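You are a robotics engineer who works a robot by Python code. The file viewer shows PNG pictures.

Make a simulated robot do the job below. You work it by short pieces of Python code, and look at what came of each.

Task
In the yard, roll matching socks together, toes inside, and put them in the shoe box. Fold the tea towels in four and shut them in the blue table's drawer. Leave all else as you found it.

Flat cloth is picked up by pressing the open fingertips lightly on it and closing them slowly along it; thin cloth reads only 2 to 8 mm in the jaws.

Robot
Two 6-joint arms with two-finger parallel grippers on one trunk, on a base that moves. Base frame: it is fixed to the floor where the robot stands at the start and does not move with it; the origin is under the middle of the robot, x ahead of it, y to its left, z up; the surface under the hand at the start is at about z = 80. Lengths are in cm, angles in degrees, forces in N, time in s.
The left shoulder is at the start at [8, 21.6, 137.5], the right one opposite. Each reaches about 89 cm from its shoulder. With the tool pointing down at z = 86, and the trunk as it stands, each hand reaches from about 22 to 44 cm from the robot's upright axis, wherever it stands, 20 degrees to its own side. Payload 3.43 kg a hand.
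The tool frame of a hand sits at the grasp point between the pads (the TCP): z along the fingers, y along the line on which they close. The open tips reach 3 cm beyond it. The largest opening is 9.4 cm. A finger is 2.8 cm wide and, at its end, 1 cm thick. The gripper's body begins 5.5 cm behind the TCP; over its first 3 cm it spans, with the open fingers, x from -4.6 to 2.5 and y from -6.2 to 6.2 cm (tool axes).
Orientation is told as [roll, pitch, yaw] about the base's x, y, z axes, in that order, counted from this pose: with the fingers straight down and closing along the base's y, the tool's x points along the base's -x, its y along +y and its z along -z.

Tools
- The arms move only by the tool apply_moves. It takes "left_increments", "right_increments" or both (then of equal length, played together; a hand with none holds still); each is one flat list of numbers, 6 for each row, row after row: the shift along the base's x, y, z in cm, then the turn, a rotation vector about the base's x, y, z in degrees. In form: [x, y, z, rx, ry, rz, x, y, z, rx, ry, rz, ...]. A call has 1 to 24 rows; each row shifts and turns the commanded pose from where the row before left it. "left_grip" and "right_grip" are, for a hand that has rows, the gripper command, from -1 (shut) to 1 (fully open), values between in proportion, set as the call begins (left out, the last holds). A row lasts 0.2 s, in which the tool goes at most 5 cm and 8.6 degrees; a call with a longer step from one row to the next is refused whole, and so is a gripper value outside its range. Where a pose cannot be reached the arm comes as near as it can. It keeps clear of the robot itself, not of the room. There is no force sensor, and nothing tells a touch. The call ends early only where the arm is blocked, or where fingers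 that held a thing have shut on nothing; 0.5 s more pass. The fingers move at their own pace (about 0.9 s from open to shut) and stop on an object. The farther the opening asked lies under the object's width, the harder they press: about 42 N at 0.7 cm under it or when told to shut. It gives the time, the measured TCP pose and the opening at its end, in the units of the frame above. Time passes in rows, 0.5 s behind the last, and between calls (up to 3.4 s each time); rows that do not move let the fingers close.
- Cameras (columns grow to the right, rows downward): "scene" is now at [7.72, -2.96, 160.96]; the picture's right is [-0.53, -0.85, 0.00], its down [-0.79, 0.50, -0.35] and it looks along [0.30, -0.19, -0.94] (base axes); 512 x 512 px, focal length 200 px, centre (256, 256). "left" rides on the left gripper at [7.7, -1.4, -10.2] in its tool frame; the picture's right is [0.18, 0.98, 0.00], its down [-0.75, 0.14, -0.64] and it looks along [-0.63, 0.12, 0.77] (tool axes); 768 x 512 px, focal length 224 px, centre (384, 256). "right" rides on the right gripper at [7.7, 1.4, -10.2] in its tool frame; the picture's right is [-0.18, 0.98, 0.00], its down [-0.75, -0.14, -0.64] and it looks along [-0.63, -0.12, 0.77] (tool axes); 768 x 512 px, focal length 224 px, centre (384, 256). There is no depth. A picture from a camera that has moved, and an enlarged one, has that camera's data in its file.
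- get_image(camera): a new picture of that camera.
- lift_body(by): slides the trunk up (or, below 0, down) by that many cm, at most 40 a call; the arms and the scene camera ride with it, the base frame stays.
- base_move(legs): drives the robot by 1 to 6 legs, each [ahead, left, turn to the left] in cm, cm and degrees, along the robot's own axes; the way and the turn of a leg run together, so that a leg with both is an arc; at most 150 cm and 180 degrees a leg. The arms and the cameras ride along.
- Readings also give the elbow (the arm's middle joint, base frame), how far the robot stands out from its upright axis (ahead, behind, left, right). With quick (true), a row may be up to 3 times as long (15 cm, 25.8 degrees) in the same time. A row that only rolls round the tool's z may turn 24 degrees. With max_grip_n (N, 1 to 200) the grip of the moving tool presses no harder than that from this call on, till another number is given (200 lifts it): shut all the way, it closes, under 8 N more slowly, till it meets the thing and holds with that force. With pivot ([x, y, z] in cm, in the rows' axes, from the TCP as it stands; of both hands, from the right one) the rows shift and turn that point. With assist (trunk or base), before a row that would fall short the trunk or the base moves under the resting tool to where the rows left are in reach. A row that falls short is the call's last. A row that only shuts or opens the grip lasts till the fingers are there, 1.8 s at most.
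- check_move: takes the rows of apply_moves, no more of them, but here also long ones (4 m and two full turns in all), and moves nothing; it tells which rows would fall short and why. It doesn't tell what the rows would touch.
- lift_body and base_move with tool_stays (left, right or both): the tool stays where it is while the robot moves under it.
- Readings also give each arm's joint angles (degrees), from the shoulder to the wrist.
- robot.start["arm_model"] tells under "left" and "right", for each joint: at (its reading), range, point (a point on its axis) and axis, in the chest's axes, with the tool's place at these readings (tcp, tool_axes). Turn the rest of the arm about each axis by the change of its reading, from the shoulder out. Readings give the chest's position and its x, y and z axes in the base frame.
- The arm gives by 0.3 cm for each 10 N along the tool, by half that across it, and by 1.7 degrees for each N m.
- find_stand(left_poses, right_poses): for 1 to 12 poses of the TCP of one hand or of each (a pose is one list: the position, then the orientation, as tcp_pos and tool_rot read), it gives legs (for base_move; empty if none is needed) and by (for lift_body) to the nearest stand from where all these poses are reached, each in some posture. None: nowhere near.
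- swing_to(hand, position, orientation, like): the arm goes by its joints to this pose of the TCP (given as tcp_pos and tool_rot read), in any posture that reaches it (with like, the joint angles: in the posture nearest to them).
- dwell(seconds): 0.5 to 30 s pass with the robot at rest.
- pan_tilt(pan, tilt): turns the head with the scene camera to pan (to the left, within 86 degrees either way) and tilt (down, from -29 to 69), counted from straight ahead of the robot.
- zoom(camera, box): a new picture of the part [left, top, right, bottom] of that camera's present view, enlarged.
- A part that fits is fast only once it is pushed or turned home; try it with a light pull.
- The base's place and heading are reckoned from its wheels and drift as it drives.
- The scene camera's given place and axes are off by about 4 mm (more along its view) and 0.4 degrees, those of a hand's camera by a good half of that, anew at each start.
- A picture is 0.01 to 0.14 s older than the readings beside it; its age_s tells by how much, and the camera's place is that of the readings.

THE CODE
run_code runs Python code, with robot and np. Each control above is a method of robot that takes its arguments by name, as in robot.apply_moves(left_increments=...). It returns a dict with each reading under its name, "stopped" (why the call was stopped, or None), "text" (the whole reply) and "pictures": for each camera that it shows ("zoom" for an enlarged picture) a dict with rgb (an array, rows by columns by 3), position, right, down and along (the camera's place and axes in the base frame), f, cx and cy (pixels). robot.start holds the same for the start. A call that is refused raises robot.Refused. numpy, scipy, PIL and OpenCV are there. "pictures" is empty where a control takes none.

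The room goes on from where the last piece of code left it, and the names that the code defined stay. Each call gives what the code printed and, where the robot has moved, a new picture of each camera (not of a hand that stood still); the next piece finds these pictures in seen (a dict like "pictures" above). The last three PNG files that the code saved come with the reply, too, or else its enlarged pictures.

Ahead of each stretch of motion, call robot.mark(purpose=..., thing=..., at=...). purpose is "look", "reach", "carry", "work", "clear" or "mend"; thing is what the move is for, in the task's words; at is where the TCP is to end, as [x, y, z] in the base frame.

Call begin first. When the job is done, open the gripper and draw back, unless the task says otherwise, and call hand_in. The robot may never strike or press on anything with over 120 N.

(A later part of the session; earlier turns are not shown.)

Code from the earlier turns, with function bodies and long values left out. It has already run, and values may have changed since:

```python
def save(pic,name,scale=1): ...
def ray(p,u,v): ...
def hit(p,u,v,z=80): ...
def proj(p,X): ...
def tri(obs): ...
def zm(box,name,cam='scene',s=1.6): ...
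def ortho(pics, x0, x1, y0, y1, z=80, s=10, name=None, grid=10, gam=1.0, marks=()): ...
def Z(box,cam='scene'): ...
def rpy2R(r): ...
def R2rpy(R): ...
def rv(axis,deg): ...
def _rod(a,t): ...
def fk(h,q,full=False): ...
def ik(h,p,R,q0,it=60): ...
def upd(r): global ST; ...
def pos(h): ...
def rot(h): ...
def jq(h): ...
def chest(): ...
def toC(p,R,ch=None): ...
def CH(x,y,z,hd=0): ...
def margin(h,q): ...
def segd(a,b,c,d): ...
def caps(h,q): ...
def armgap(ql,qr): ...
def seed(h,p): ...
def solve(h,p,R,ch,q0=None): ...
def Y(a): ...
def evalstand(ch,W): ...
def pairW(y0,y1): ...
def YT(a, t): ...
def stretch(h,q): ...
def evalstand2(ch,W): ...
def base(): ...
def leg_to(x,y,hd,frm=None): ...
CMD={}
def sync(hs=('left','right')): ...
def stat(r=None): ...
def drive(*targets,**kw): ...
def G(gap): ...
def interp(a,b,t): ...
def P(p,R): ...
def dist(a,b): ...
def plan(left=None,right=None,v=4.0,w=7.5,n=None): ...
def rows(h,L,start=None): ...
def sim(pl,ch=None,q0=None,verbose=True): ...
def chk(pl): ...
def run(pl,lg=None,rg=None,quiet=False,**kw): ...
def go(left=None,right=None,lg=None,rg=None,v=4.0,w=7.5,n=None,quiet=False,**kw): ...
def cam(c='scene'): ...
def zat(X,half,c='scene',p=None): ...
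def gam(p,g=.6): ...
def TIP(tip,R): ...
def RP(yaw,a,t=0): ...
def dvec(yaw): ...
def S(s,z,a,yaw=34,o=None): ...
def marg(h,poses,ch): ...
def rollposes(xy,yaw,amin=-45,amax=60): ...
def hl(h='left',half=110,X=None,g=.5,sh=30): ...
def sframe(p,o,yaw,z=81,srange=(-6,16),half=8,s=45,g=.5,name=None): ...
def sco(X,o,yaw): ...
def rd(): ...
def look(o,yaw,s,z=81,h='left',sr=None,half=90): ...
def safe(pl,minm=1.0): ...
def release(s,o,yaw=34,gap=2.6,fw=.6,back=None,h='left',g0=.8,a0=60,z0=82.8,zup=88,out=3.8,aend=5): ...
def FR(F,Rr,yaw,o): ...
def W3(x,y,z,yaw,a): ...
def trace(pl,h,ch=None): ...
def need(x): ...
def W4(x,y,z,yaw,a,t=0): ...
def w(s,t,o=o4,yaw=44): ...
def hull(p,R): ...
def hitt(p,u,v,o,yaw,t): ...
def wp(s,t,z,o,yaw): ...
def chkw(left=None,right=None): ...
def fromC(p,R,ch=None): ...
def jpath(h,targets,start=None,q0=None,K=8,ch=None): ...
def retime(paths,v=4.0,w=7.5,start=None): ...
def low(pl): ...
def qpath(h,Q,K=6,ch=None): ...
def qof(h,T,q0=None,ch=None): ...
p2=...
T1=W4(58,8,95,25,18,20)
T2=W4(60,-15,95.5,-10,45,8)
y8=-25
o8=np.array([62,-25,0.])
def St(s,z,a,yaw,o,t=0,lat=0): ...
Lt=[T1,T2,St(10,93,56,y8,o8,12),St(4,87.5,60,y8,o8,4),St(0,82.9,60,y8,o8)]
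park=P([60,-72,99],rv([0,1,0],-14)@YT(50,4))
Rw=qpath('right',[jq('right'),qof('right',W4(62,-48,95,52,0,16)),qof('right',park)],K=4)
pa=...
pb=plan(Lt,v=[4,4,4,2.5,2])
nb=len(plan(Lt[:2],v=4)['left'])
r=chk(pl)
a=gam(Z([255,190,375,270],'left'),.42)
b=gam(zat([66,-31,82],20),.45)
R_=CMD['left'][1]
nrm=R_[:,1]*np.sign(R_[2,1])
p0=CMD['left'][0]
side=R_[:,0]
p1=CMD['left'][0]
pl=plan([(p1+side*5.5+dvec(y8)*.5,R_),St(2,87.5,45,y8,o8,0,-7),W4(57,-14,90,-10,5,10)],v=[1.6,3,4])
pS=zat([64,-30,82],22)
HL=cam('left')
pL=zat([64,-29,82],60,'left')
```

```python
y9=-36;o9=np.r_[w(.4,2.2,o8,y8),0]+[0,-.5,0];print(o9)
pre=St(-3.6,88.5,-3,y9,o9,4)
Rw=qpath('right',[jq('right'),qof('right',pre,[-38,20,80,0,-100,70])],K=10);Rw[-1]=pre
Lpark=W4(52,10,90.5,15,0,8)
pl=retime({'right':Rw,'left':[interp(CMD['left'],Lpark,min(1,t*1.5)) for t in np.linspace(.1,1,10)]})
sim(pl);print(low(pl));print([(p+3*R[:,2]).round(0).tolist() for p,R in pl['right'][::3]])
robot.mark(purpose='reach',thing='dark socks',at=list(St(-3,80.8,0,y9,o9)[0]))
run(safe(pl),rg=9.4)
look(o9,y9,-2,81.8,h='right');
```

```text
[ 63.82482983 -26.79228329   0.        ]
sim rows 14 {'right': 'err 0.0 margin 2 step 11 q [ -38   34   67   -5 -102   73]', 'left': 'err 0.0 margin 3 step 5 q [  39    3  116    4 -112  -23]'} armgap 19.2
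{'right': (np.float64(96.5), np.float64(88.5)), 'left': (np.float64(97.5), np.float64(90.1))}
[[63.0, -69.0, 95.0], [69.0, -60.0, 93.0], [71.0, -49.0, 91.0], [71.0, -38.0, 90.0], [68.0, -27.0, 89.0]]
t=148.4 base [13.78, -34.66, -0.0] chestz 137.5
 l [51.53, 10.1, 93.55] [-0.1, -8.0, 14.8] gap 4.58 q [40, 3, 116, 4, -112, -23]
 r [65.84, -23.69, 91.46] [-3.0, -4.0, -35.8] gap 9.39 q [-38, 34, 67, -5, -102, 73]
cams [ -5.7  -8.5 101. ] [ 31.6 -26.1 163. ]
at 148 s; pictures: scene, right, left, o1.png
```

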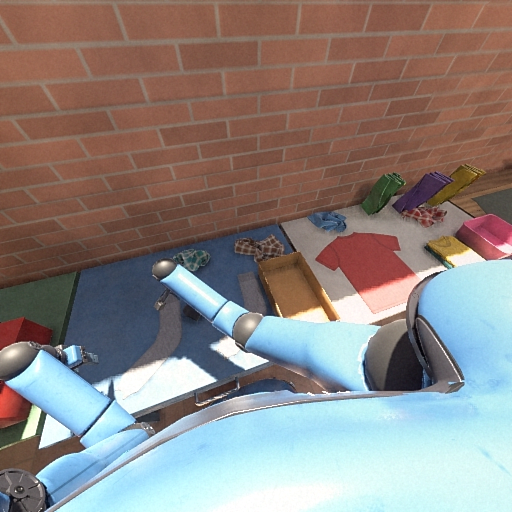

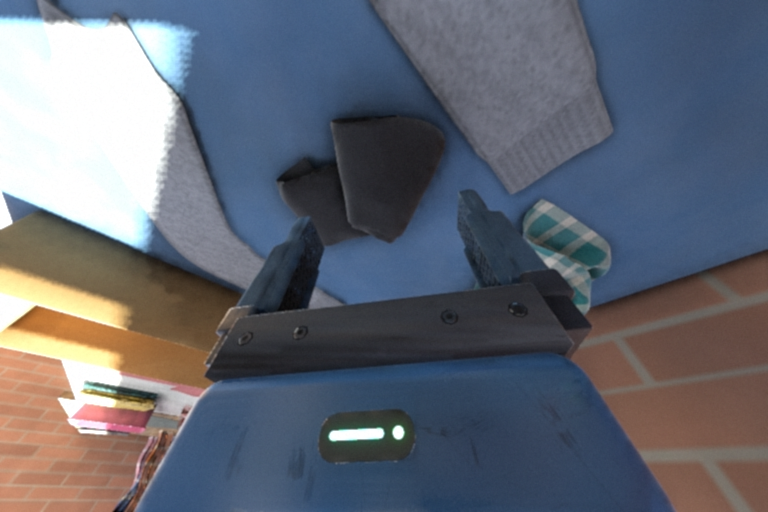

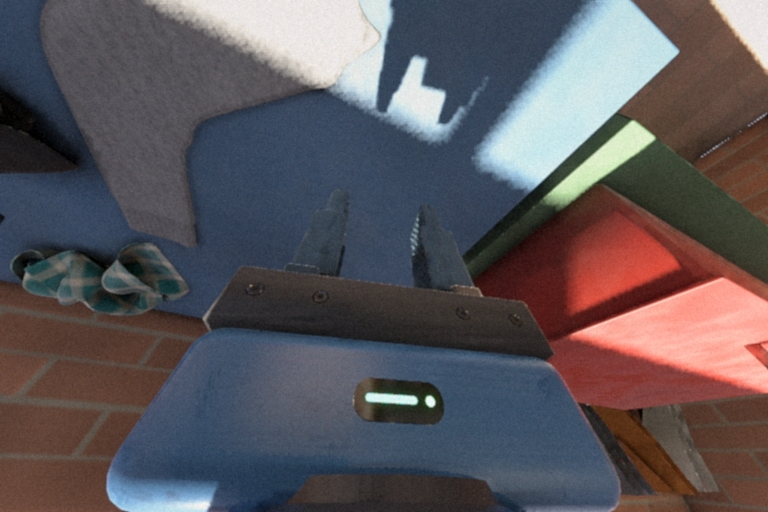

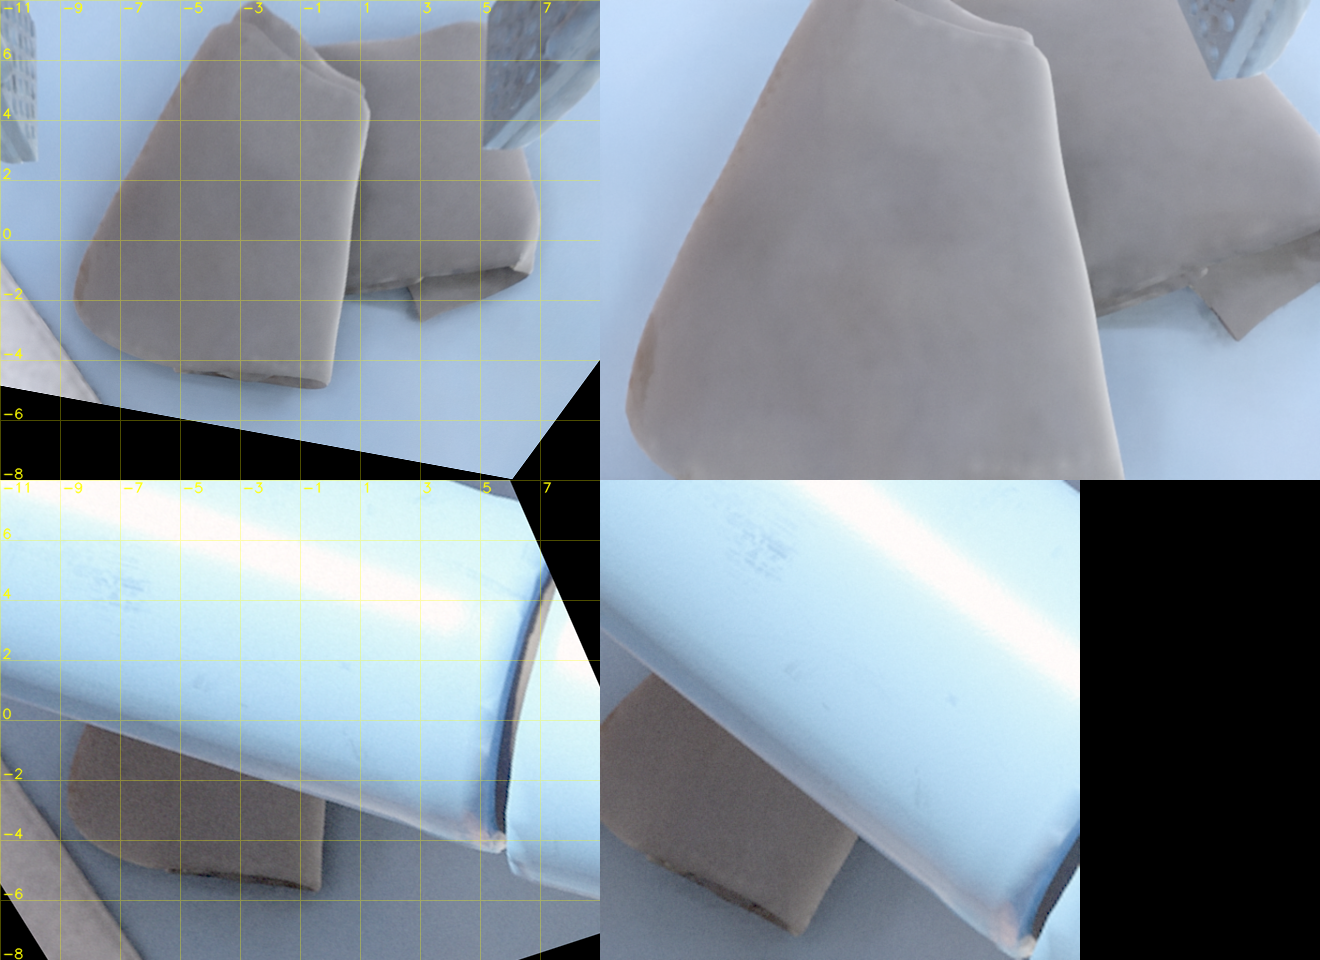

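```python
y9b=-46;o9b=np.r_[w(.7,.4,o9,y9),0]
g0=St(-4.0,80.95,0,y9b,o9b)
run(safe(plan(right=[St(-4.0,85,0,y9b,o9b),g0],v=[2.5,1.5])),quiet=True)
p1=zat(pos('right')+rot('right')[:,2]*3,130,'right')
for g,s_,a_ in((7,-3.2,0),(4.6,-2.3,2),(2.4,-1.5,5)):
    go(right=[St(s_,80.95+.02*a_,a_,y9b,o9b)],rg=g,n=[1],quiet=g>3)
p2=zat(pos('right')+rot('right')[:,2]*3,130,'right')
save(np.hstack([gam(p1,.55),gam(p2,.55)]),'h.png')
```

```text
OFF {'right': (np.float64(0.08343055319099943), np.float64(0.14142134726243924))}
time: 153.5
left_tcp_pos: [51.5, 10.12, 93.56]
left_tool_rot: [-0.1, -8.0, 14.8]
left_finger_gap: 4.58
left_joint angles: [39.8, 3.0, 0.0, 116.3, 3.8, -112.1, -23.4]
left_elbow: [26.1, -9.5, 101.5]
right_tcp_pos: [64.61, -26.73, 84.12]
right_tool_rot: [5.0, -0.1, -46.1]
right_finger_gap: 2.33
right_joint angles: [-34.2, 24.2, 0.0, 69.9, 0.7, -89.1, 80.4]
right_elbow: [36.9, -45.9, 106.0]
right joints allow a turn about the tool's z of: [90.0, -250.0]
trunk travel left (down, up): [-70.7, 13.3]
robot x, y, heading: [13.78, -34.66, -0.0]
stands out: [56.0, 39.0, 50.0, 38.0]
chest position: [13.82, -34.67, 137.53]
chest axes: [[1.0, 0.0014, 0.0001], [-0.0014, 1.0, 0.0001], [-0.0001, -0.0001, 1.0]]
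head pan, tilt: [-18.0, 52.0]
stopped in row 1 (right hand): the held thing left the tool; the commanded pose is now the measured one
Traceback (most recent call last):
  File "code76", line 6, in <module>
    go(right=[St(s_,80.95+.02*a_,a_,y9b,o9b)],rg=g,n=[1],quiet=g>3)
    ~~^^^^^^^^^^^^^^^^^^^^^^^^^^^^^^^^^^^^^^^^^^^^^^^^^^^^^^^^^^^^^
  File "code12", line 71, in go
    return run(plan(left,right,v,w,n),lg,rg,quiet,**kw)
  File "code12", line 67, in run
    print('OFF',off);print(r['text']);sync(pl.keys());raise RuntimeError('stopped')
                                                      ^^^^^^^^^^^^^^^^^^^^^^^^^^^^^
RuntimeError: stopped
at 154 s; pictures: scene, right, 403_zoom.png
```

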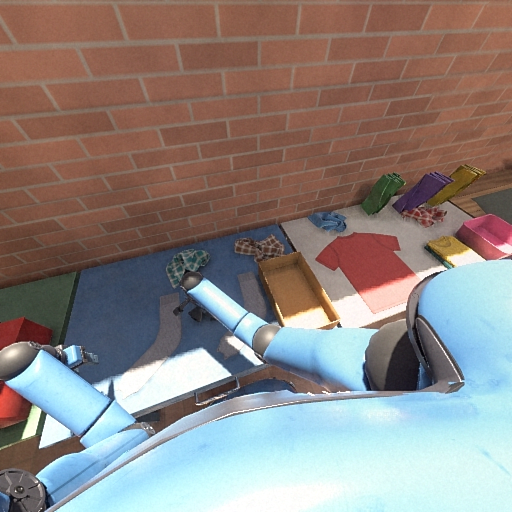

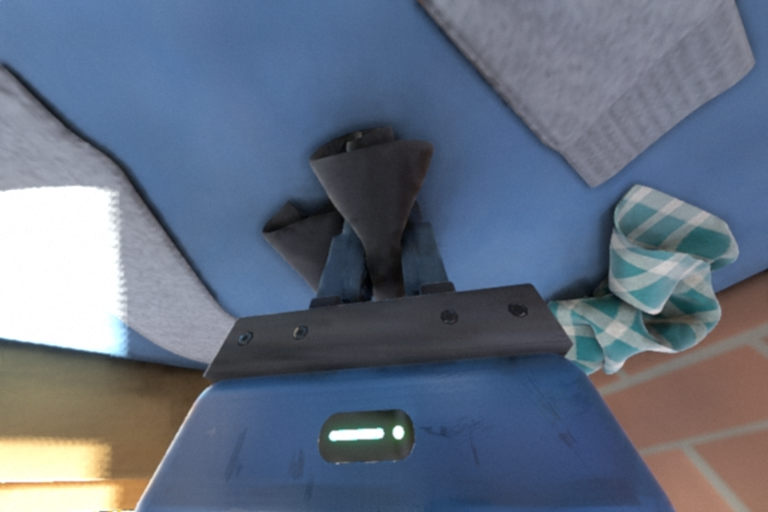

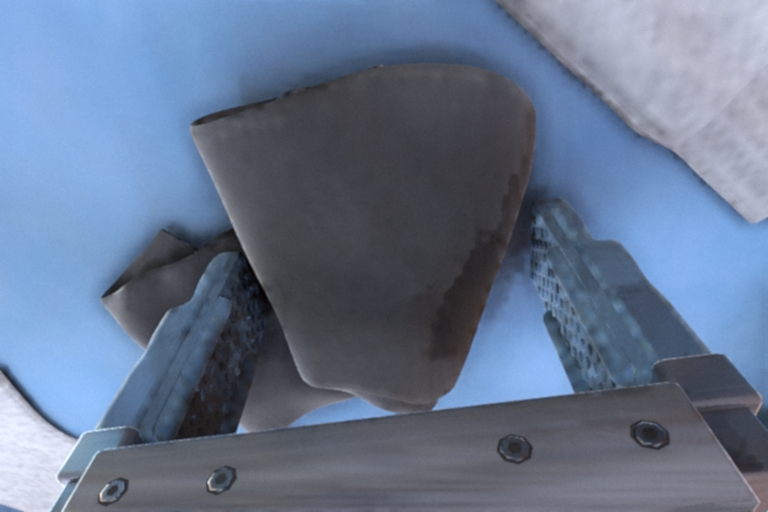

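```python
a=gam(Z([300,110,450,210],'right'),.55);b=gam(zat([62,-24,83],20),.45);HL=cam('left');print(proj(HL,[62,-24,83]))
c_=gam(zat([62,-24,83],36,'left'),.45)
save(np.vstack([np.hstack([a,b]),np.hstack([c_,b*0])]),'h.png')
```

```text
[-83.30362737  90.34100566]
at 154 s; pictures: h.png
```

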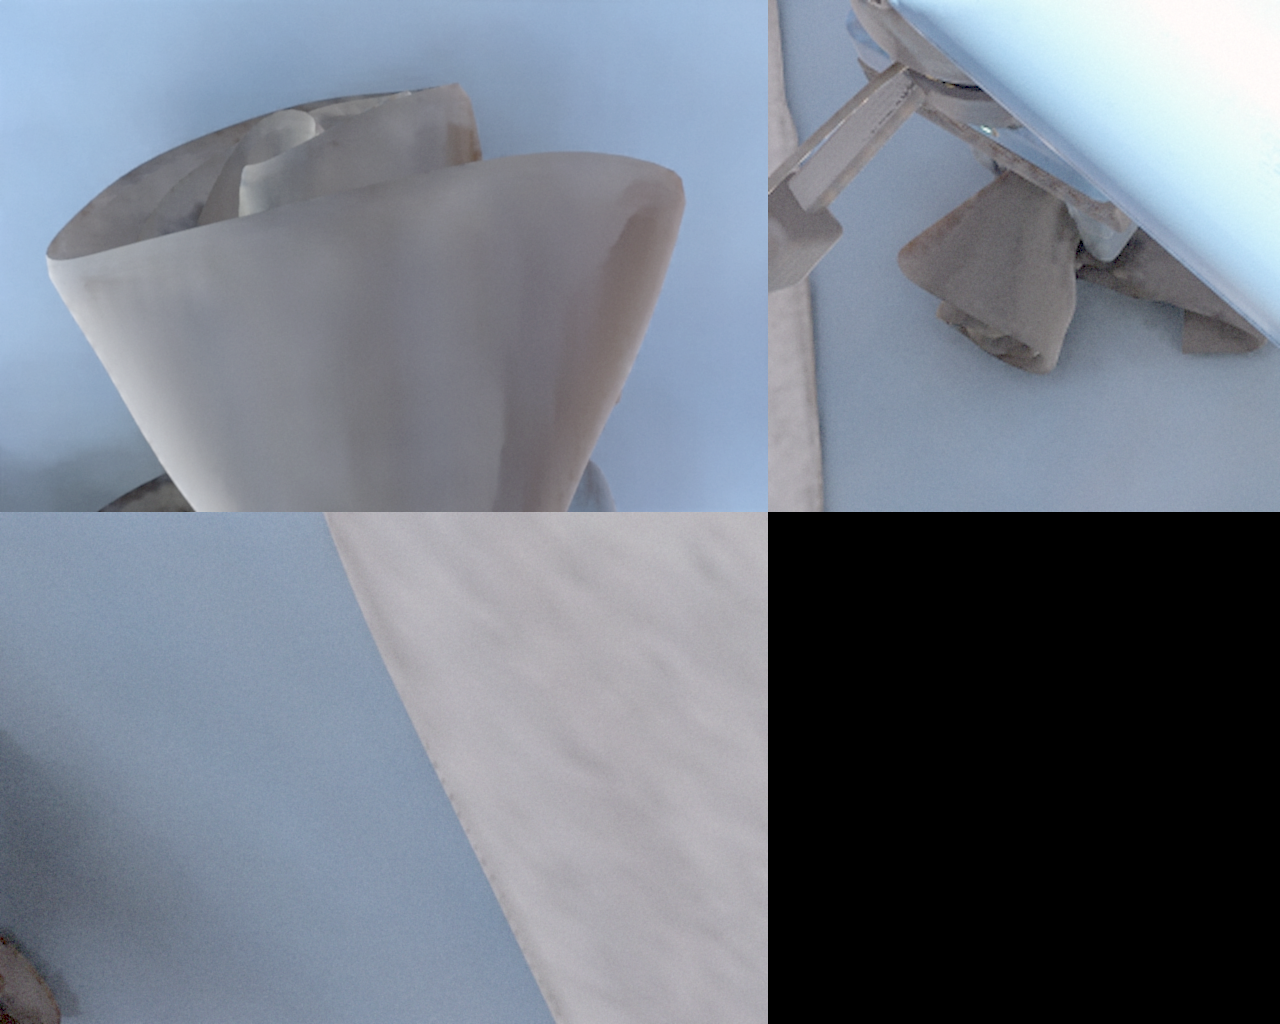

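```python
Hh=np.array([59,-23,97.])
Rh2=TIP(Hh,RP(0,90));Lh2=TIP(Hh+[3.6,-3.6,0],RP(0,-90));Lpre=(Lh2[0]+[0,10,0],Lh2[1])
qa=jq('right');qb=qof('right',St(-1,89.5,8,y9b,o9b));qc=qof('right',Rh2,[-15,5,80,90,-75,-10])
qm=np.array([-25,18,84,42,-84,40.])
Rw=qpath('right',[qa,qb,qm,qc]);Rw[-1]=Rh2
ql=qof('left',Lpre,[25,10,75,88,-110,-10]);qlm=np.array([42,10,100,45,-104,-18.])
Lw=[CMD['left']]*4+qpath('left',[jq('left'),qlm,ql],K=7);Lw[-1]=Lpre
pl=retime({'left':Lw,'right':Rw},v=3.5);print(low(pl),qc.round(),ql.round())
print([(p+3*R[:,2]).round(0).tolist() for p,R in pl['right'][::3]]);print([(p+3*R[:,2]).round(0).tolist() for p,R in pl['left'][::3]])
print('left hull by toolbox',min([h_[2] for x in pl['left'] for h_ in hull(*x) if h_[1]>30]+[999]))
full={'left':pl['left']+[Lh2],'right':pl['right']+[Rh2]};sim(full);r=chk(full)
if 'every row' in r['text']:
    robot.mark(purpose='work',thing='dark socks',at=list(Rh2[0]))
    run(pl,lg=9.4,rg=2.0)
    a=zat(Hh+[1,0,-2],130,'left');b=zat(Hh+[0,0,-2],36)
    save(np.hstack([gam(a,.5),gam(b,.45)]),'h.png')
```

```text
unreached left [ 62.6 -13.6  97. ] err 0.5 [  26.   17.   67.   87. -115.   -7.]
{'left': (np.float64(90.6), np.float64(90.1)), 'right': (np.float64(89.9), np.float64(84.5))} [-15.   5.  83.  91. -75.  -2.] [  26.   17.   67.   87. -115.   -7.]
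[[65.0, -27.0, 84.0], [64.0, -26.0, 89.0], [63.0, -23.0, 89.0], [63.0, -20.0, 90.0], [61.0, -20.0, 92.0], [59.0, -21.0, 95.0]]
[[52.0, 10.0, 90.0], [56.0, 7.0, 90.0], [60.0, 5.0, 91.0], [63.0, 1.0, 93.0], [64.0, -7.0, 93.0], [64.0, -13.0, 95.0]]
left hull by toolbox 999
sim rows 19 {'left': 'err 0.5 margin 0 step 12 q [  14   11   75   89 -104   -4]', 'right': 'err 0.0 margin 14 step 7 q [-15   5  83  91 -75  -2]'} armgap -0.4
check: left hand would fall short: row 18 (row 18: joint 5 at its end (1 is at the shoulder); short by 0.5 cm and 3.0 degrees; the last pose is in reach with the trunk moved by 5.0 cm; with assist the robot looks for a place from which the rows are in reach)
at 154 s; pictures: scene
```

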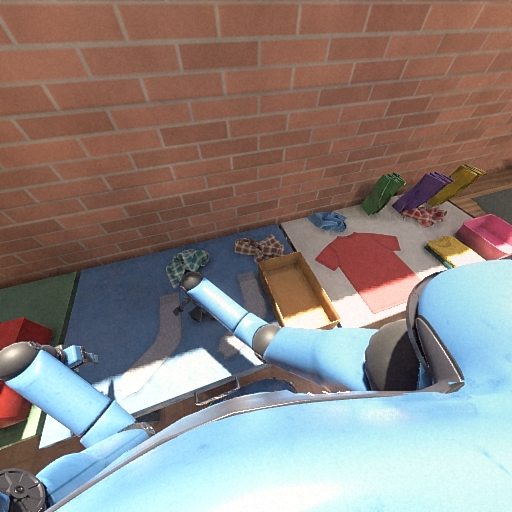

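```python
Hh=np.array([59,-27.5,97.5])
Rh2=TIP(Hh,RP(0,90));Lh2=TIP(Hh+[3.6,-3.6,0],RP(0,-90));Lpre=(Lh2[0]+[0,10,0],Lh2[1])
qb=qof('right',St(-1,90.5,6,y9b,o9b,4));qc=qof('right',Rh2,[-15,5,80,90,-75,-10])
qm=np.array([-19,16,90,42,-88,35.])
Rw=qpath('right',[qa,qb,qm,qc]);Rw[-1]=Rh2
ql=qof('left',Lpre,[25,10,75,88,-110,-10]);qlm=np.array([39,9,100,45,-103,-18.])
Lw=[CMD['left']]*4+qpath('left',[jq('left'),qlm,ql],K=7);Lw[-1]=Lpre
pl=retime({'left':Lw,'right':Rw},v=3.5);print(low(pl))
print([(p+3*R[:,2]).round(0).tolist() for p,R in pl['right'][::3]])
full={'left':pl['left']+[Lh2],'right':pl['right']+[Rh2]};sim(full);r=chk(full)
if 'every row' in r['text']:
    robot.mark(purpose='work',thing='dark socks',at=list(Rh2[0]))
    run(pl,lg=9.4,rg=2.0)
    a=zat(Hh+[1,0,-2],130,'left');b=zat(Hh+[0,0,-2],36)
    save(np.hstack([gam(a,.5),gam(b,.45)]),'h.png')
```

```text
{'left': (np.float64(91.0), np.float64(89.9)), 'right': (np.float64(90.9), np.float64(84.6))}
[[65.0, -27.0, 85.0], [64.0, -27.0, 90.0], [64.0, -26.0, 90.0], [64.0, -25.0, 91.0], [62.0, -25.0, 93.0], [60.0, -26.0, 95.0]]
sim rows 19 {'left': 'err 0.0 margin 3 step 13 q [  8   9  78  90 -98  -2]', 'right': 'err 0.0 margin 12 step 7 q [ -8   3  86  90 -82  -1]'} armgap -0.4
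check: every row is in reach
t=157.8 base [13.78, -34.66, -0.0] chestz 137.5
 l [62.53, -17.91, 97.62] [-89.9, 0.0, 0.0] gap 9.39 q [21, 14, 73, 89, -111, -4]
 r [59.06, -30.56, 97.47] [89.9, 0.0, -0.1] gap 2.07 q [-8, 3, 86, 90, -82, -1]
at 160 s; pictures: scene, right, left, h.png
```

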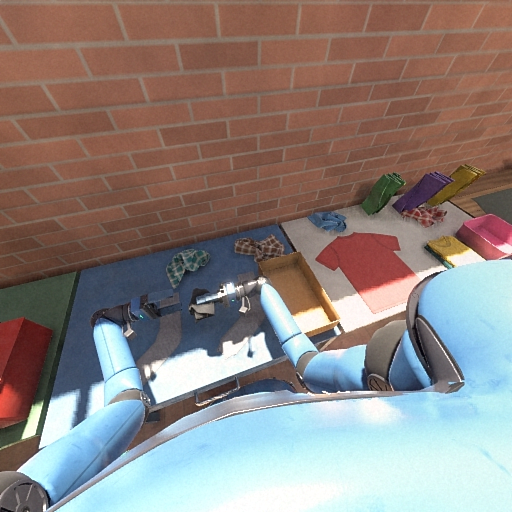

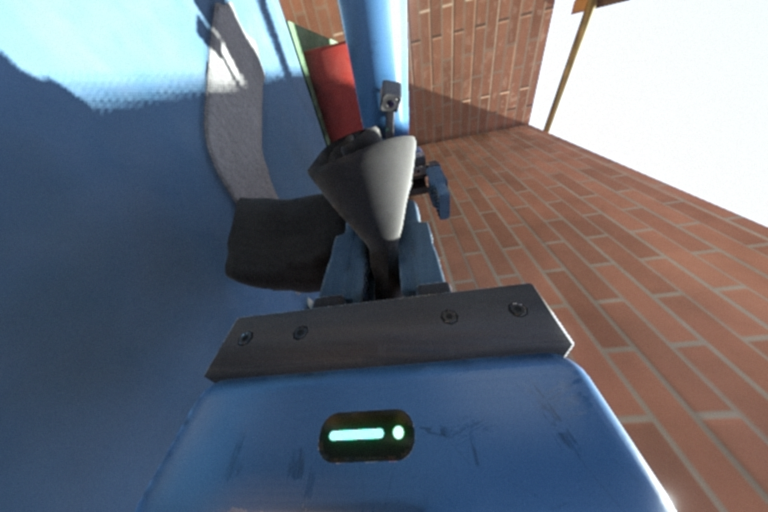

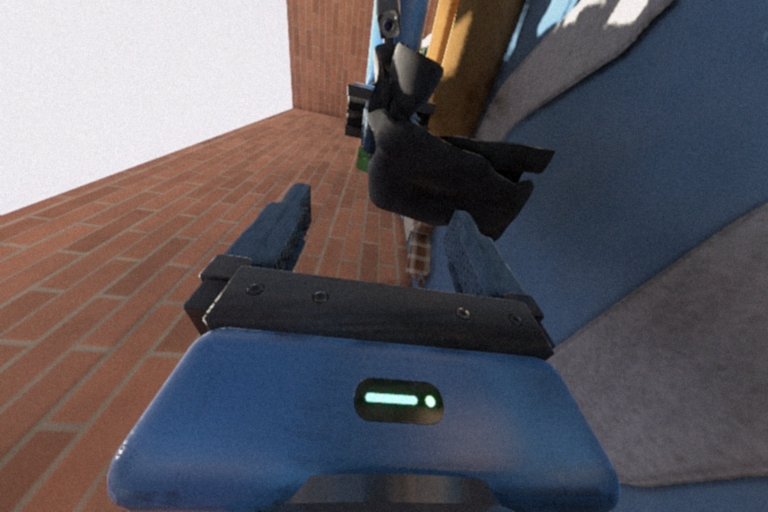

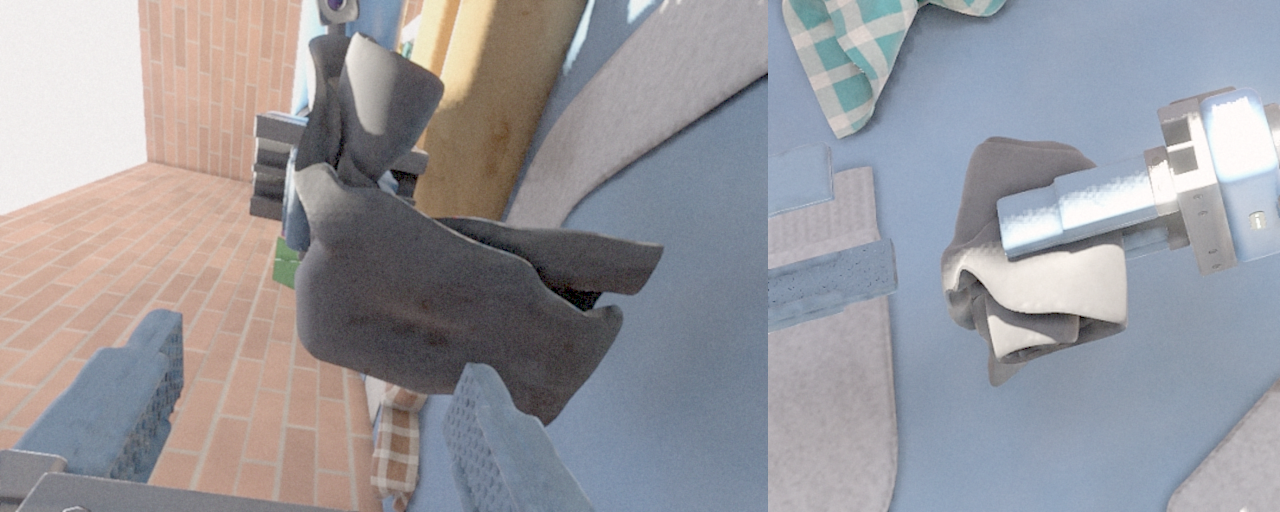

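```python
Lh2=TIP(Hh+[3.6,-3.2,-.5],RP(0,-90))
robot.mark(purpose='work',thing='dark socks',at=list(Lh2[0]))
pl=plan([Lh2],v=2.2);chk(pl);run(pl,quiet=True)
a=zat(Hh+[1,0,-2],130,'left');b=zat(Hh+[0,0,-2],30)
try:
    go([Lh2],lg=2.2,n=[3])
except RuntimeError: pass
a2=zat(Hh+[1,0,-2],130,'left');b2=zat(Hh+[0,0,-2],30)
save(np.vstack([np.hstack([gam(a,.5),gam(b,.45)]),np.hstack([gam(a2,.5),gam(b2,.45)])]),'h.png')
```

```text
check: every row is in reach
t=164.2 base [13.78, -34.66, -0.0] chestz 137.5
 l [62.57, -27.44, 97.01] [-90.1, -0.3, 0.1] gap 2.2 q [8, 10, 77, 90, -98, -3]
 r [58.98, -30.52, 97.44] [90.0, 0.1, 0.1] gap 2.05 q [-8, 3, 86, 90, -82, -1]
at 166 s; pictures: scene, left, h.png
```

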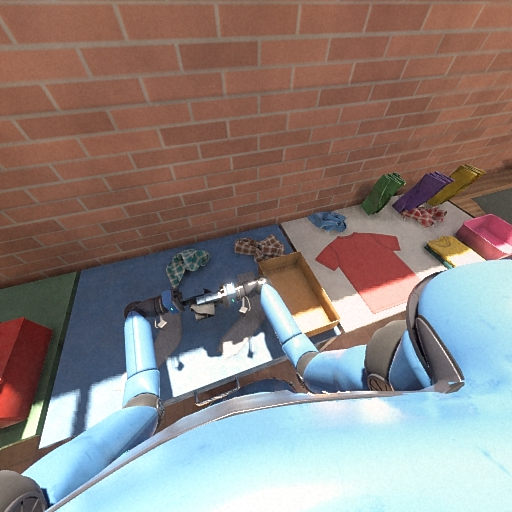

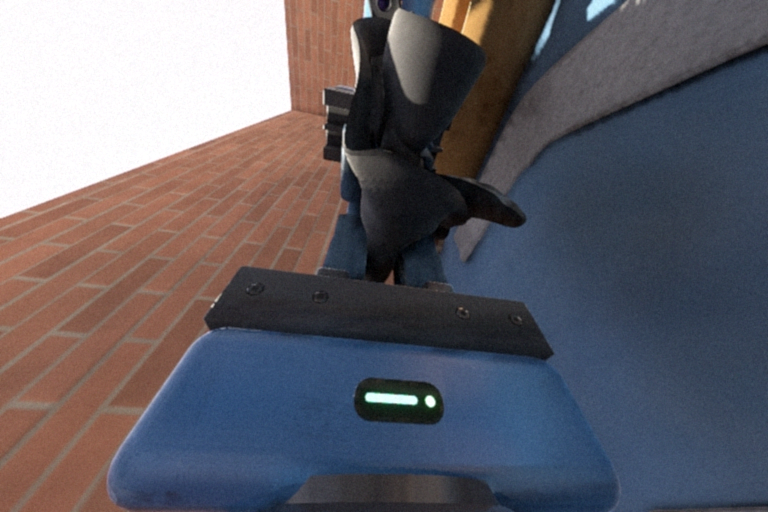

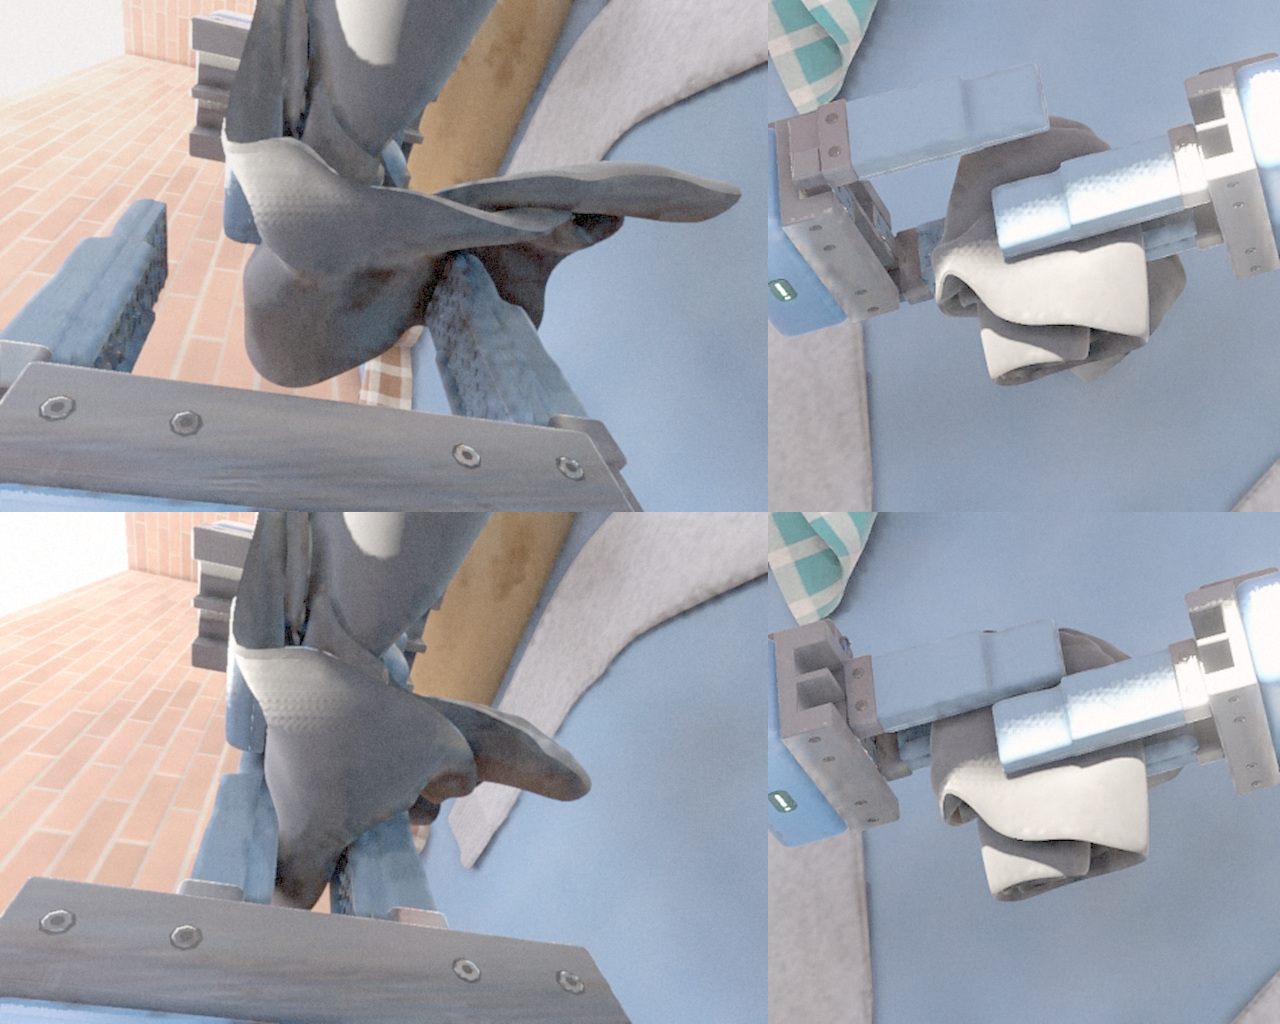

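```python
def tryrun(pl,**kw):
    try: return run(pl,**kw)
    except RuntimeError as e: return None
def run(pl,lg=None,rg=None,quiet=False,**kw):
    N=len(next(iter(pl.values())));nc=int(np.ceil(N/24));per=int(np.ceil(N/nc))
    for i in range(0,N,per):
        a={h+'_increments':rows(h,pl[h][i:i+per]) for h in pl}
        if lg is not None and i==0: a['left_grip']=G(lg)
        if rg is not None and i==0: a['right_grip']=G(rg)
        r=upd(robot.apply_moves(**a,**kw))
        for h in pl: CMD[h]=pl[h][i:i+per][-1]
        off={h:tuple(round(float(x),2) for x in dist(CMD[h],(pos(h),rot(h)))) for h in pl}
        if r.get('stopped') or any(d>1.5 or a_>6 for d,a_ in off.values()):
            print('OFF',off);stat(r);sync(pl.keys());raise RuntimeError('stopped')
    if not quiet: stat(r)
    return r
tryrun(plan([Lh2],n=[4]),lg=0,max_grip_n=14)
robot.mark(purpose='clear',thing='dark socks',at=list(Rh2[0]+[0,-9,1]))
tryrun(plan(right=[Rh2,(Rh2[0]+[-.5,-9.5,1],Rh2[1])],v=2.4,n=[2,0]),rg=5.0,max_grip_n=200)
a2=zat(Hh+[1,0,-2],130,'right');b2=zat(Hh+[0,0,-2],30)
save(np.hstack([gam(a2,.5),gam(b2,.45)]),'h.png')
```

```text
t=167.9 base [13.78, -34.66, -0.0] chestz 137.5
 l [62.56, -27.39, 97.04] [-90.1, -0.4, 0.2] gap 1.96 q [9, 10, 78, 90, -98, -3]
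 r [58.96, -30.5, 97.43] [90.0, 0.1, 0.1] gap 2.05 q [-8, 3, 86, 90, -82, -1]
t=170.2 base [13.78, -34.66, -0.0] chestz 137.5
 l [62.52, -27.47, 97.04] [-90.3, -0.1, -0.2] gap 1.83 q [8, 10, 77, 90, -99, -3]
 r [58.53, -39.95, 98.45] [90.0, 0.1, 0.1] gap 5.04 q [7, 2, 89, 90, -97, 1]
at 170 s; pictures: scene, right, left, h.png
```

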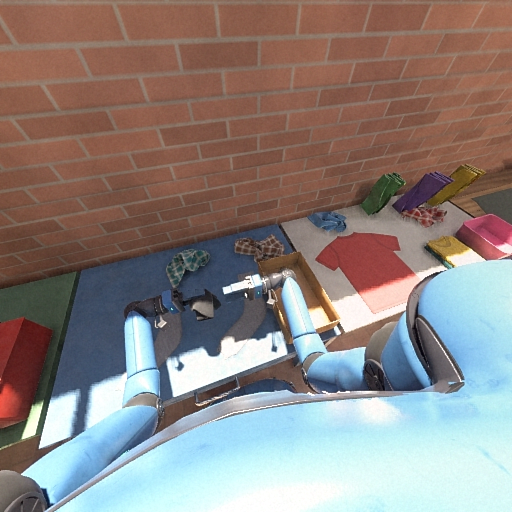

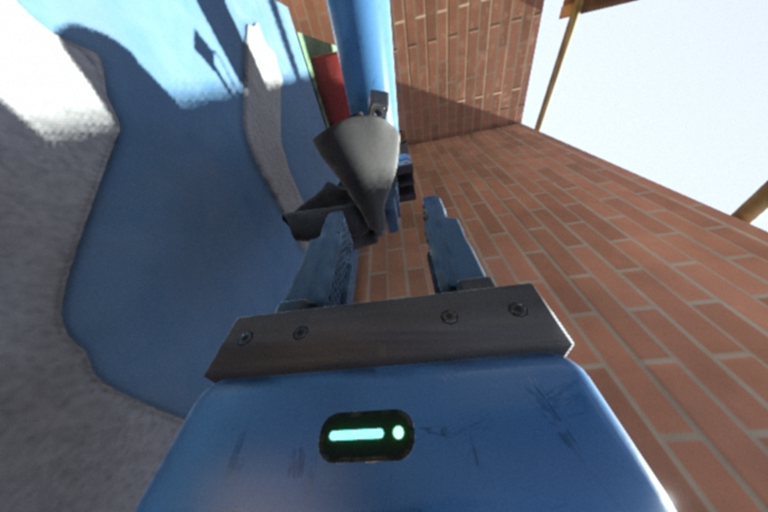

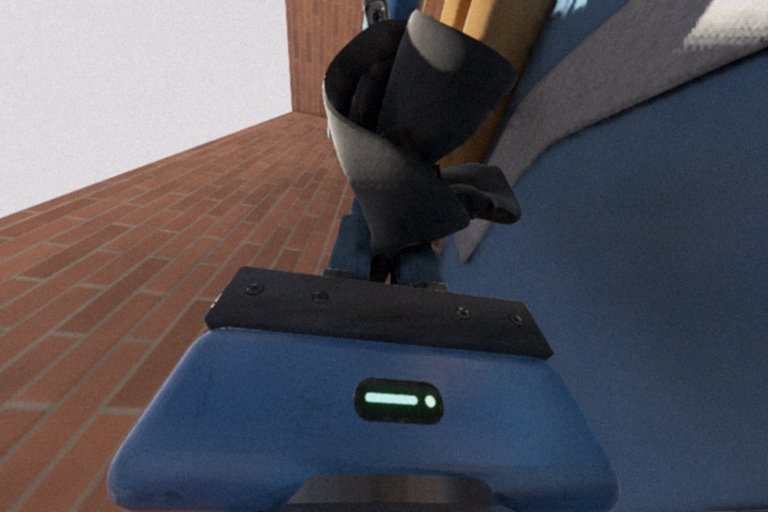

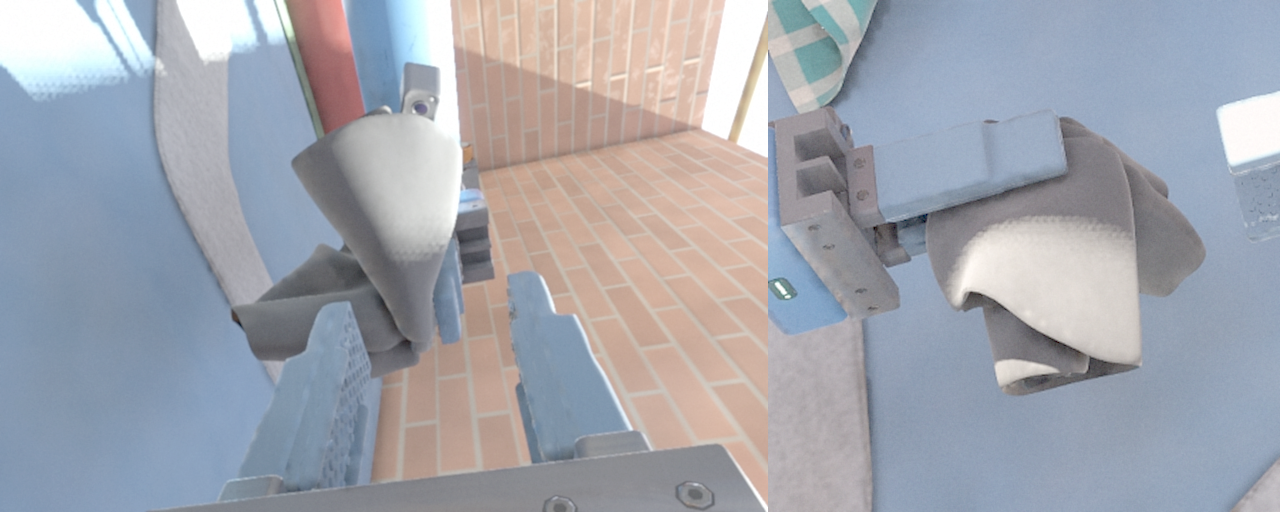

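```python
A=cam();pB=zat([58,-65,85],55,p=A)
a=ortho([pB],34,82,-82,-48,z=89.5,s=16,gam=.7,grid=5);b=ortho([pB],34,82,-82,-48,z=80.3,s=16,gam=.7,grid=5);save(np.hstack([a,b]),'o1.png')
yb=-61.2
D1=W4(59,yb,97.5,88,-38);D2=W4(56.5,yb,88.5,90,-32);D3=W4(52,yb,84.8,90,-22);D4=W4(50,yb,82.6,90,-8)
q1=qof('left',D1,[-55,20,90,-30,-80,140]);print(q1.round())
Lw=qpath('left',[jq('left'),np.array([-22,10,92,42,-78,55.]),q1],K=6);Lw[-1]=D1
Rpark=P([52,-92,100],rv([0,0,1],-40)@YT(70,0)@np.eye(3));Rpark=P([54,-92,100],rv([.6,.8,0],-22)@YT(30,0))
qr=qof('right',Rpark,[50,15,105,0,-105,-80]);print(qr.round())
Rw=qpath('right',[jq('right'),np.array([36,9,102,50,-100,-35.]),qr],K=4);Rw[-1]=Rpark;Rw+= [Rpark]*4
pa=retime({'left':Lw,'right':Rw});pb=plan([D1,D2,D3,D4],v=[4,2.5,2,1.2]);nb=len(plan([D1],v=4)['left'])
pl={'left':pa['left']+pb['left'][nb:]};pl['right']=pa['right']+[Rpark]*(len(pl['left'])-len(pa['right']))
sim(pl);print(low(pa));r=chk(pl)
print([(p+3*R[:,2]).round(0).tolist() for p,R in pa['left'][::2]])
```

```text
[-65.  31.  80. -33. -91. 146.]
[  50.   15.  111.    5. -104.  -78.]
sim rows 33 {'left': 'err 0.0 margin 16 step 9 q [-63  32  59  -7 -88 153]', 'right': 'err 0.0 margin 11 step 6 q [  50   15  111    5 -104  -78]'} armgap 3.4
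{'left': (np.float64(88.4), np.float64(87.8)), 'right': (np.float64(92.2), np.float64(94.3))}
check: left hand would fall short: row 12, 13, 14, 15, 16, 17 (row 12: the arm would meet the robot's body; short by 2.8 cm and 8.0 degrees; no clear posture reaches the last pose from here; it does with the base 0.0 cm ahead and -20.0 to the left; with assist the robot looks for a place from which the rows are in reach)
[[63.0, -32.0, 96.0], [62.0, -35.0, 95.0], [62.0, -37.0, 93.0], [62.0, -40.0, 92.0], [62.0, -42.0, 91.0], [62.0, -44.0, 90.0], [63.0, -46.0, 90.0], [62.0, -48.0, 88.0], [62.0, -51.0, 88.0], [62.0, -54.0, 89.0], [61.0, -57.0, 92.0], [60.0, -60.0, 95.0]]
at 170 s; pictures: scene, o1.png
```

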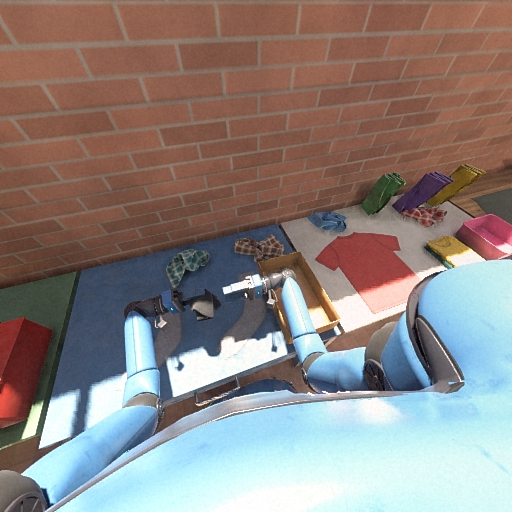

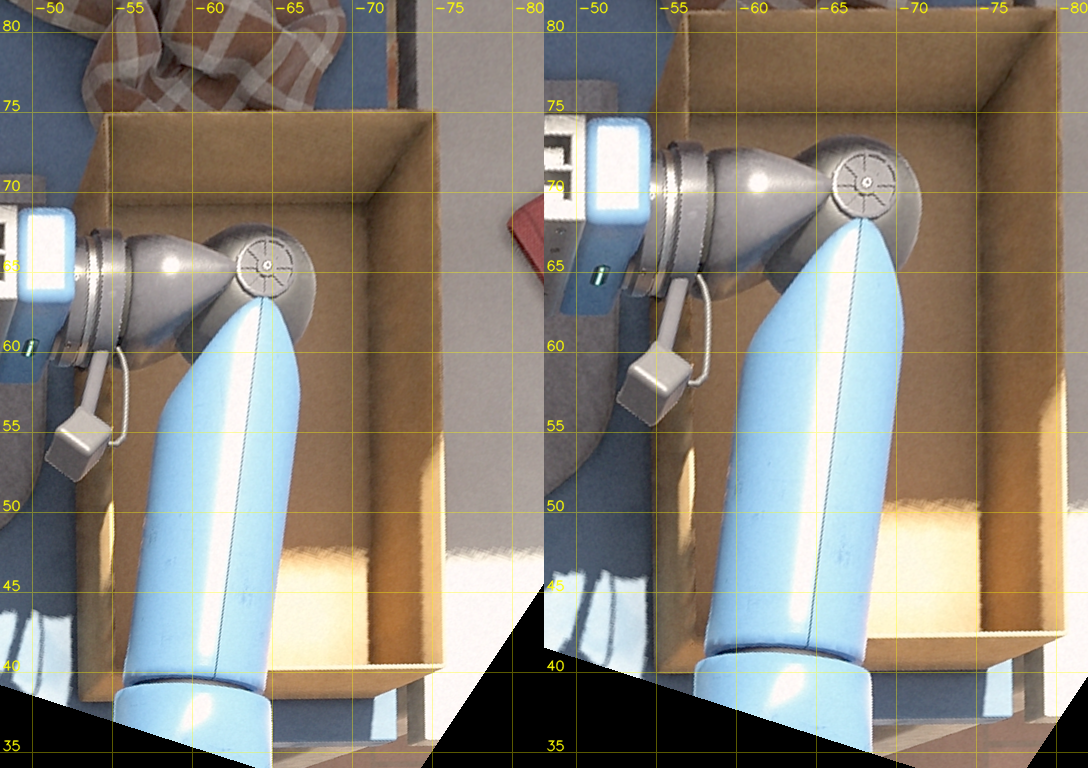

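```python
robot.mark(purpose='carry',thing='dark socks',at=[50,-61,85.6])
drive((10.5,-52,0))
q1=qof('left',D1,[-50,20,90,-30,-80,140]);print(q1.round())
Lw=qpath('left',[jq('left'),np.array([-18,9,101,45,-76,58.]),q1],K=6);Lw[-1]=D1
Rpark=P([52,-100,101],rv([.6,.8,0],-24)@YT(30,0))
qr=qof('right',Rpark,[40,15,105,0,-105,-80]);print(qr.round())
Rw=qpath('right',[jq('right'),np.array([30,7,104,50,-100,-30.]),qr],K=4);Rw[-1]=Rpark;Rw+= [Rpark]*4
pa=retime({'left':Lw,'right':Rw});pb=plan([D1,D2,D3,D4],v=[4,2.5,2,1.2]);nb=len(plan([D1],v=4)['left'])
pl={'left':pa['left']+pb['left'][nb:]};pl['right']=pa['right']+[Rpark]*(len(pl['left'])-len(pa['right']))
sim(pl);print(low(pa));r=chk(pl)
print([(p+3*R[:,2]).round(0).tolist() for p,R in pa['left'][::2]])
print([(p+3*R[:,2]).round(0).tolist() for p,R in pa['right'][::2]])
```

```text
t=175.9 base [9.74, -52.03, 0.1] chestz 137.5
 l [59.1, -44.83, 97.07] [-90.2, -0.1, -0.3] gap 1.83 q [8, 10, 77, 90, -99, -3]
 r [55.04, -57.38, 98.48] [90.1, 0.1, 0.0] gap 5.04 q [7, 2, 89, 90, -97, 1]
[-49.  12. 109. -27. -93. 129.]
[  39.    7.  124.    1. -106.  -68.]
sim rows 32 {'left': 'err 0.0 margin 18 step 8 q [-47  10  92  -6 -97 136]', 'right': 'err 0.0 margin 9 step 7 q [  39    7  124    1 -106  -68]'} armgap 5.8
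{'left': (np.float64(90.5), np.float64(93.1)), 'right': (np.float64(92.1), np.float64(94.1))}
check: every row is in reach
[[59.0, -49.0, 97.0], [60.0, -52.0, 96.0], [60.0, -54.0, 95.0], [60.0, -56.0, 95.0], [61.0, -58.0, 95.0], [62.0, -60.0, 95.0], [62.0, -62.0, 96.0], [61.0, -62.0, 94.0], [60.0, -63.0, 93.0], [60.0, -62.0, 93.0], [60.0, -62.0, 95.0], [59.0, -61.0, 97.0]]
[[56.0, -56.0, 98.0], [59.0, -61.0, 97.0], [61.0, -66.0, 96.0], [62.0, -73.0, 95.0], [62.0, -80.0, 94.0], [61.0, -85.0, 94.0], [59.0, -90.0, 95.0], [56.0, -96.0, 96.0], [53.0, -101.0, 98.0], [53.0, -101.0, 98.0], [53.0, -101.0, 98.0], [53.0, -101.0, 98.0]]
at 176 s; pictures: scene, right, left
```

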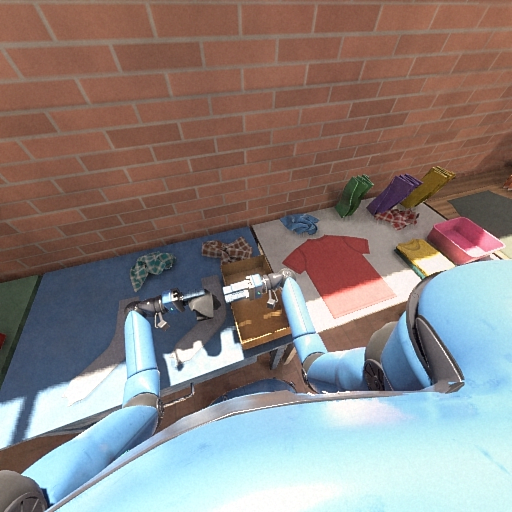

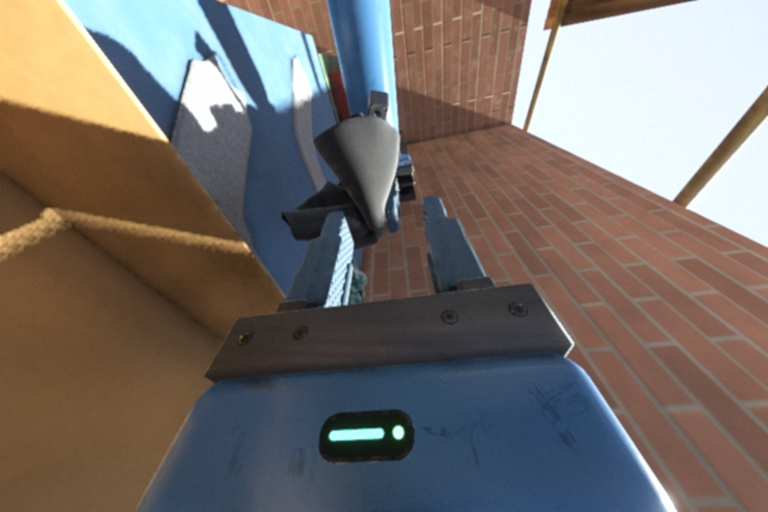

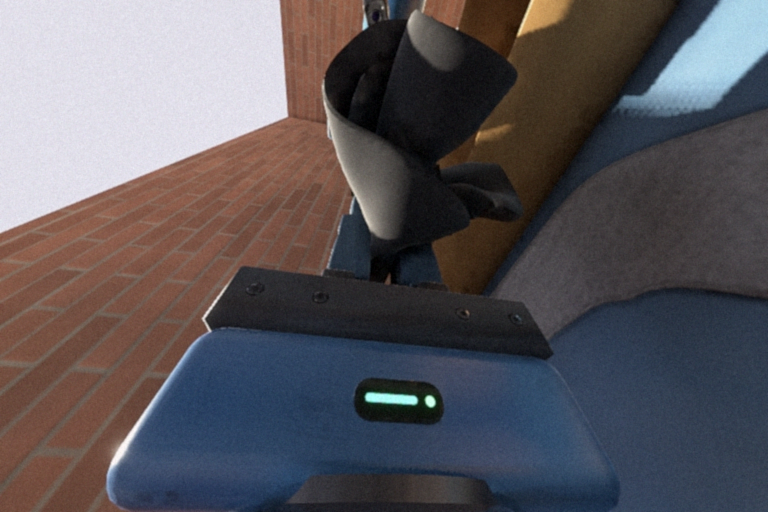

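```python
tip0=CMD['left'][0]+3*CMD['left'][1][:,2];D1=W4(61,yb,96.5,88,-20);tip1=D1[0]+3*D1[1][:,2]
q1=qof('left',D1,[-50,20,90,-30,-80,140])
Lw=qpath('left',[jq('left'),np.array([-18,9,101,45,-76,58.]),q1],K=6);Lw[-1]=D1
Lw=[TIP(tip0+(tip1-tip0)*t+[0,0,2.2*np.sin(np.pi*t)],R) for t,(p,R) in zip(np.linspace(1/12,1,12),Lw)]
pa=retime({'left':Lw,'right':Rw});sim(pa);run(safe(pa))
X=pos('left')+rot('left')[:,2]*5
a=zat(X,150,'left');b=zat(X,32);print(proj(cam('right'),X));c_=zat(X,60,'right')
save(np.vstack([np.hstack([gam(a,.5),gam(b,.45)]),np.hstack([gam(c_,.5),b['rgb']*0])]),'h.png')
```

```text
sim rows 23 {'left': 'err 0.0 margin 10 step 7 q [ -41   22   99  -13 -105  124]', 'right': 'err 0.0 margin 9 step 7 q [  39    7  124    1 -106  -68]'} armgap 6.5
t=182.0 base [10.3, -51.97, -0.0] chestz 137.5
 l [60.03, -60.91, 99.33] [-20.0, 0.0, 87.8] gap 1.63 q [-41, 22, 99, -13, -105, 124]
 r [52.04, -99.88, 101.08] [-22.5, -9.3, 32.0] gap 5.04 q [39, 7, 124, 1, -106, -68]
[679.35823521 395.28971123]
at 182 s; pictures: scene, right, left, h.png
```

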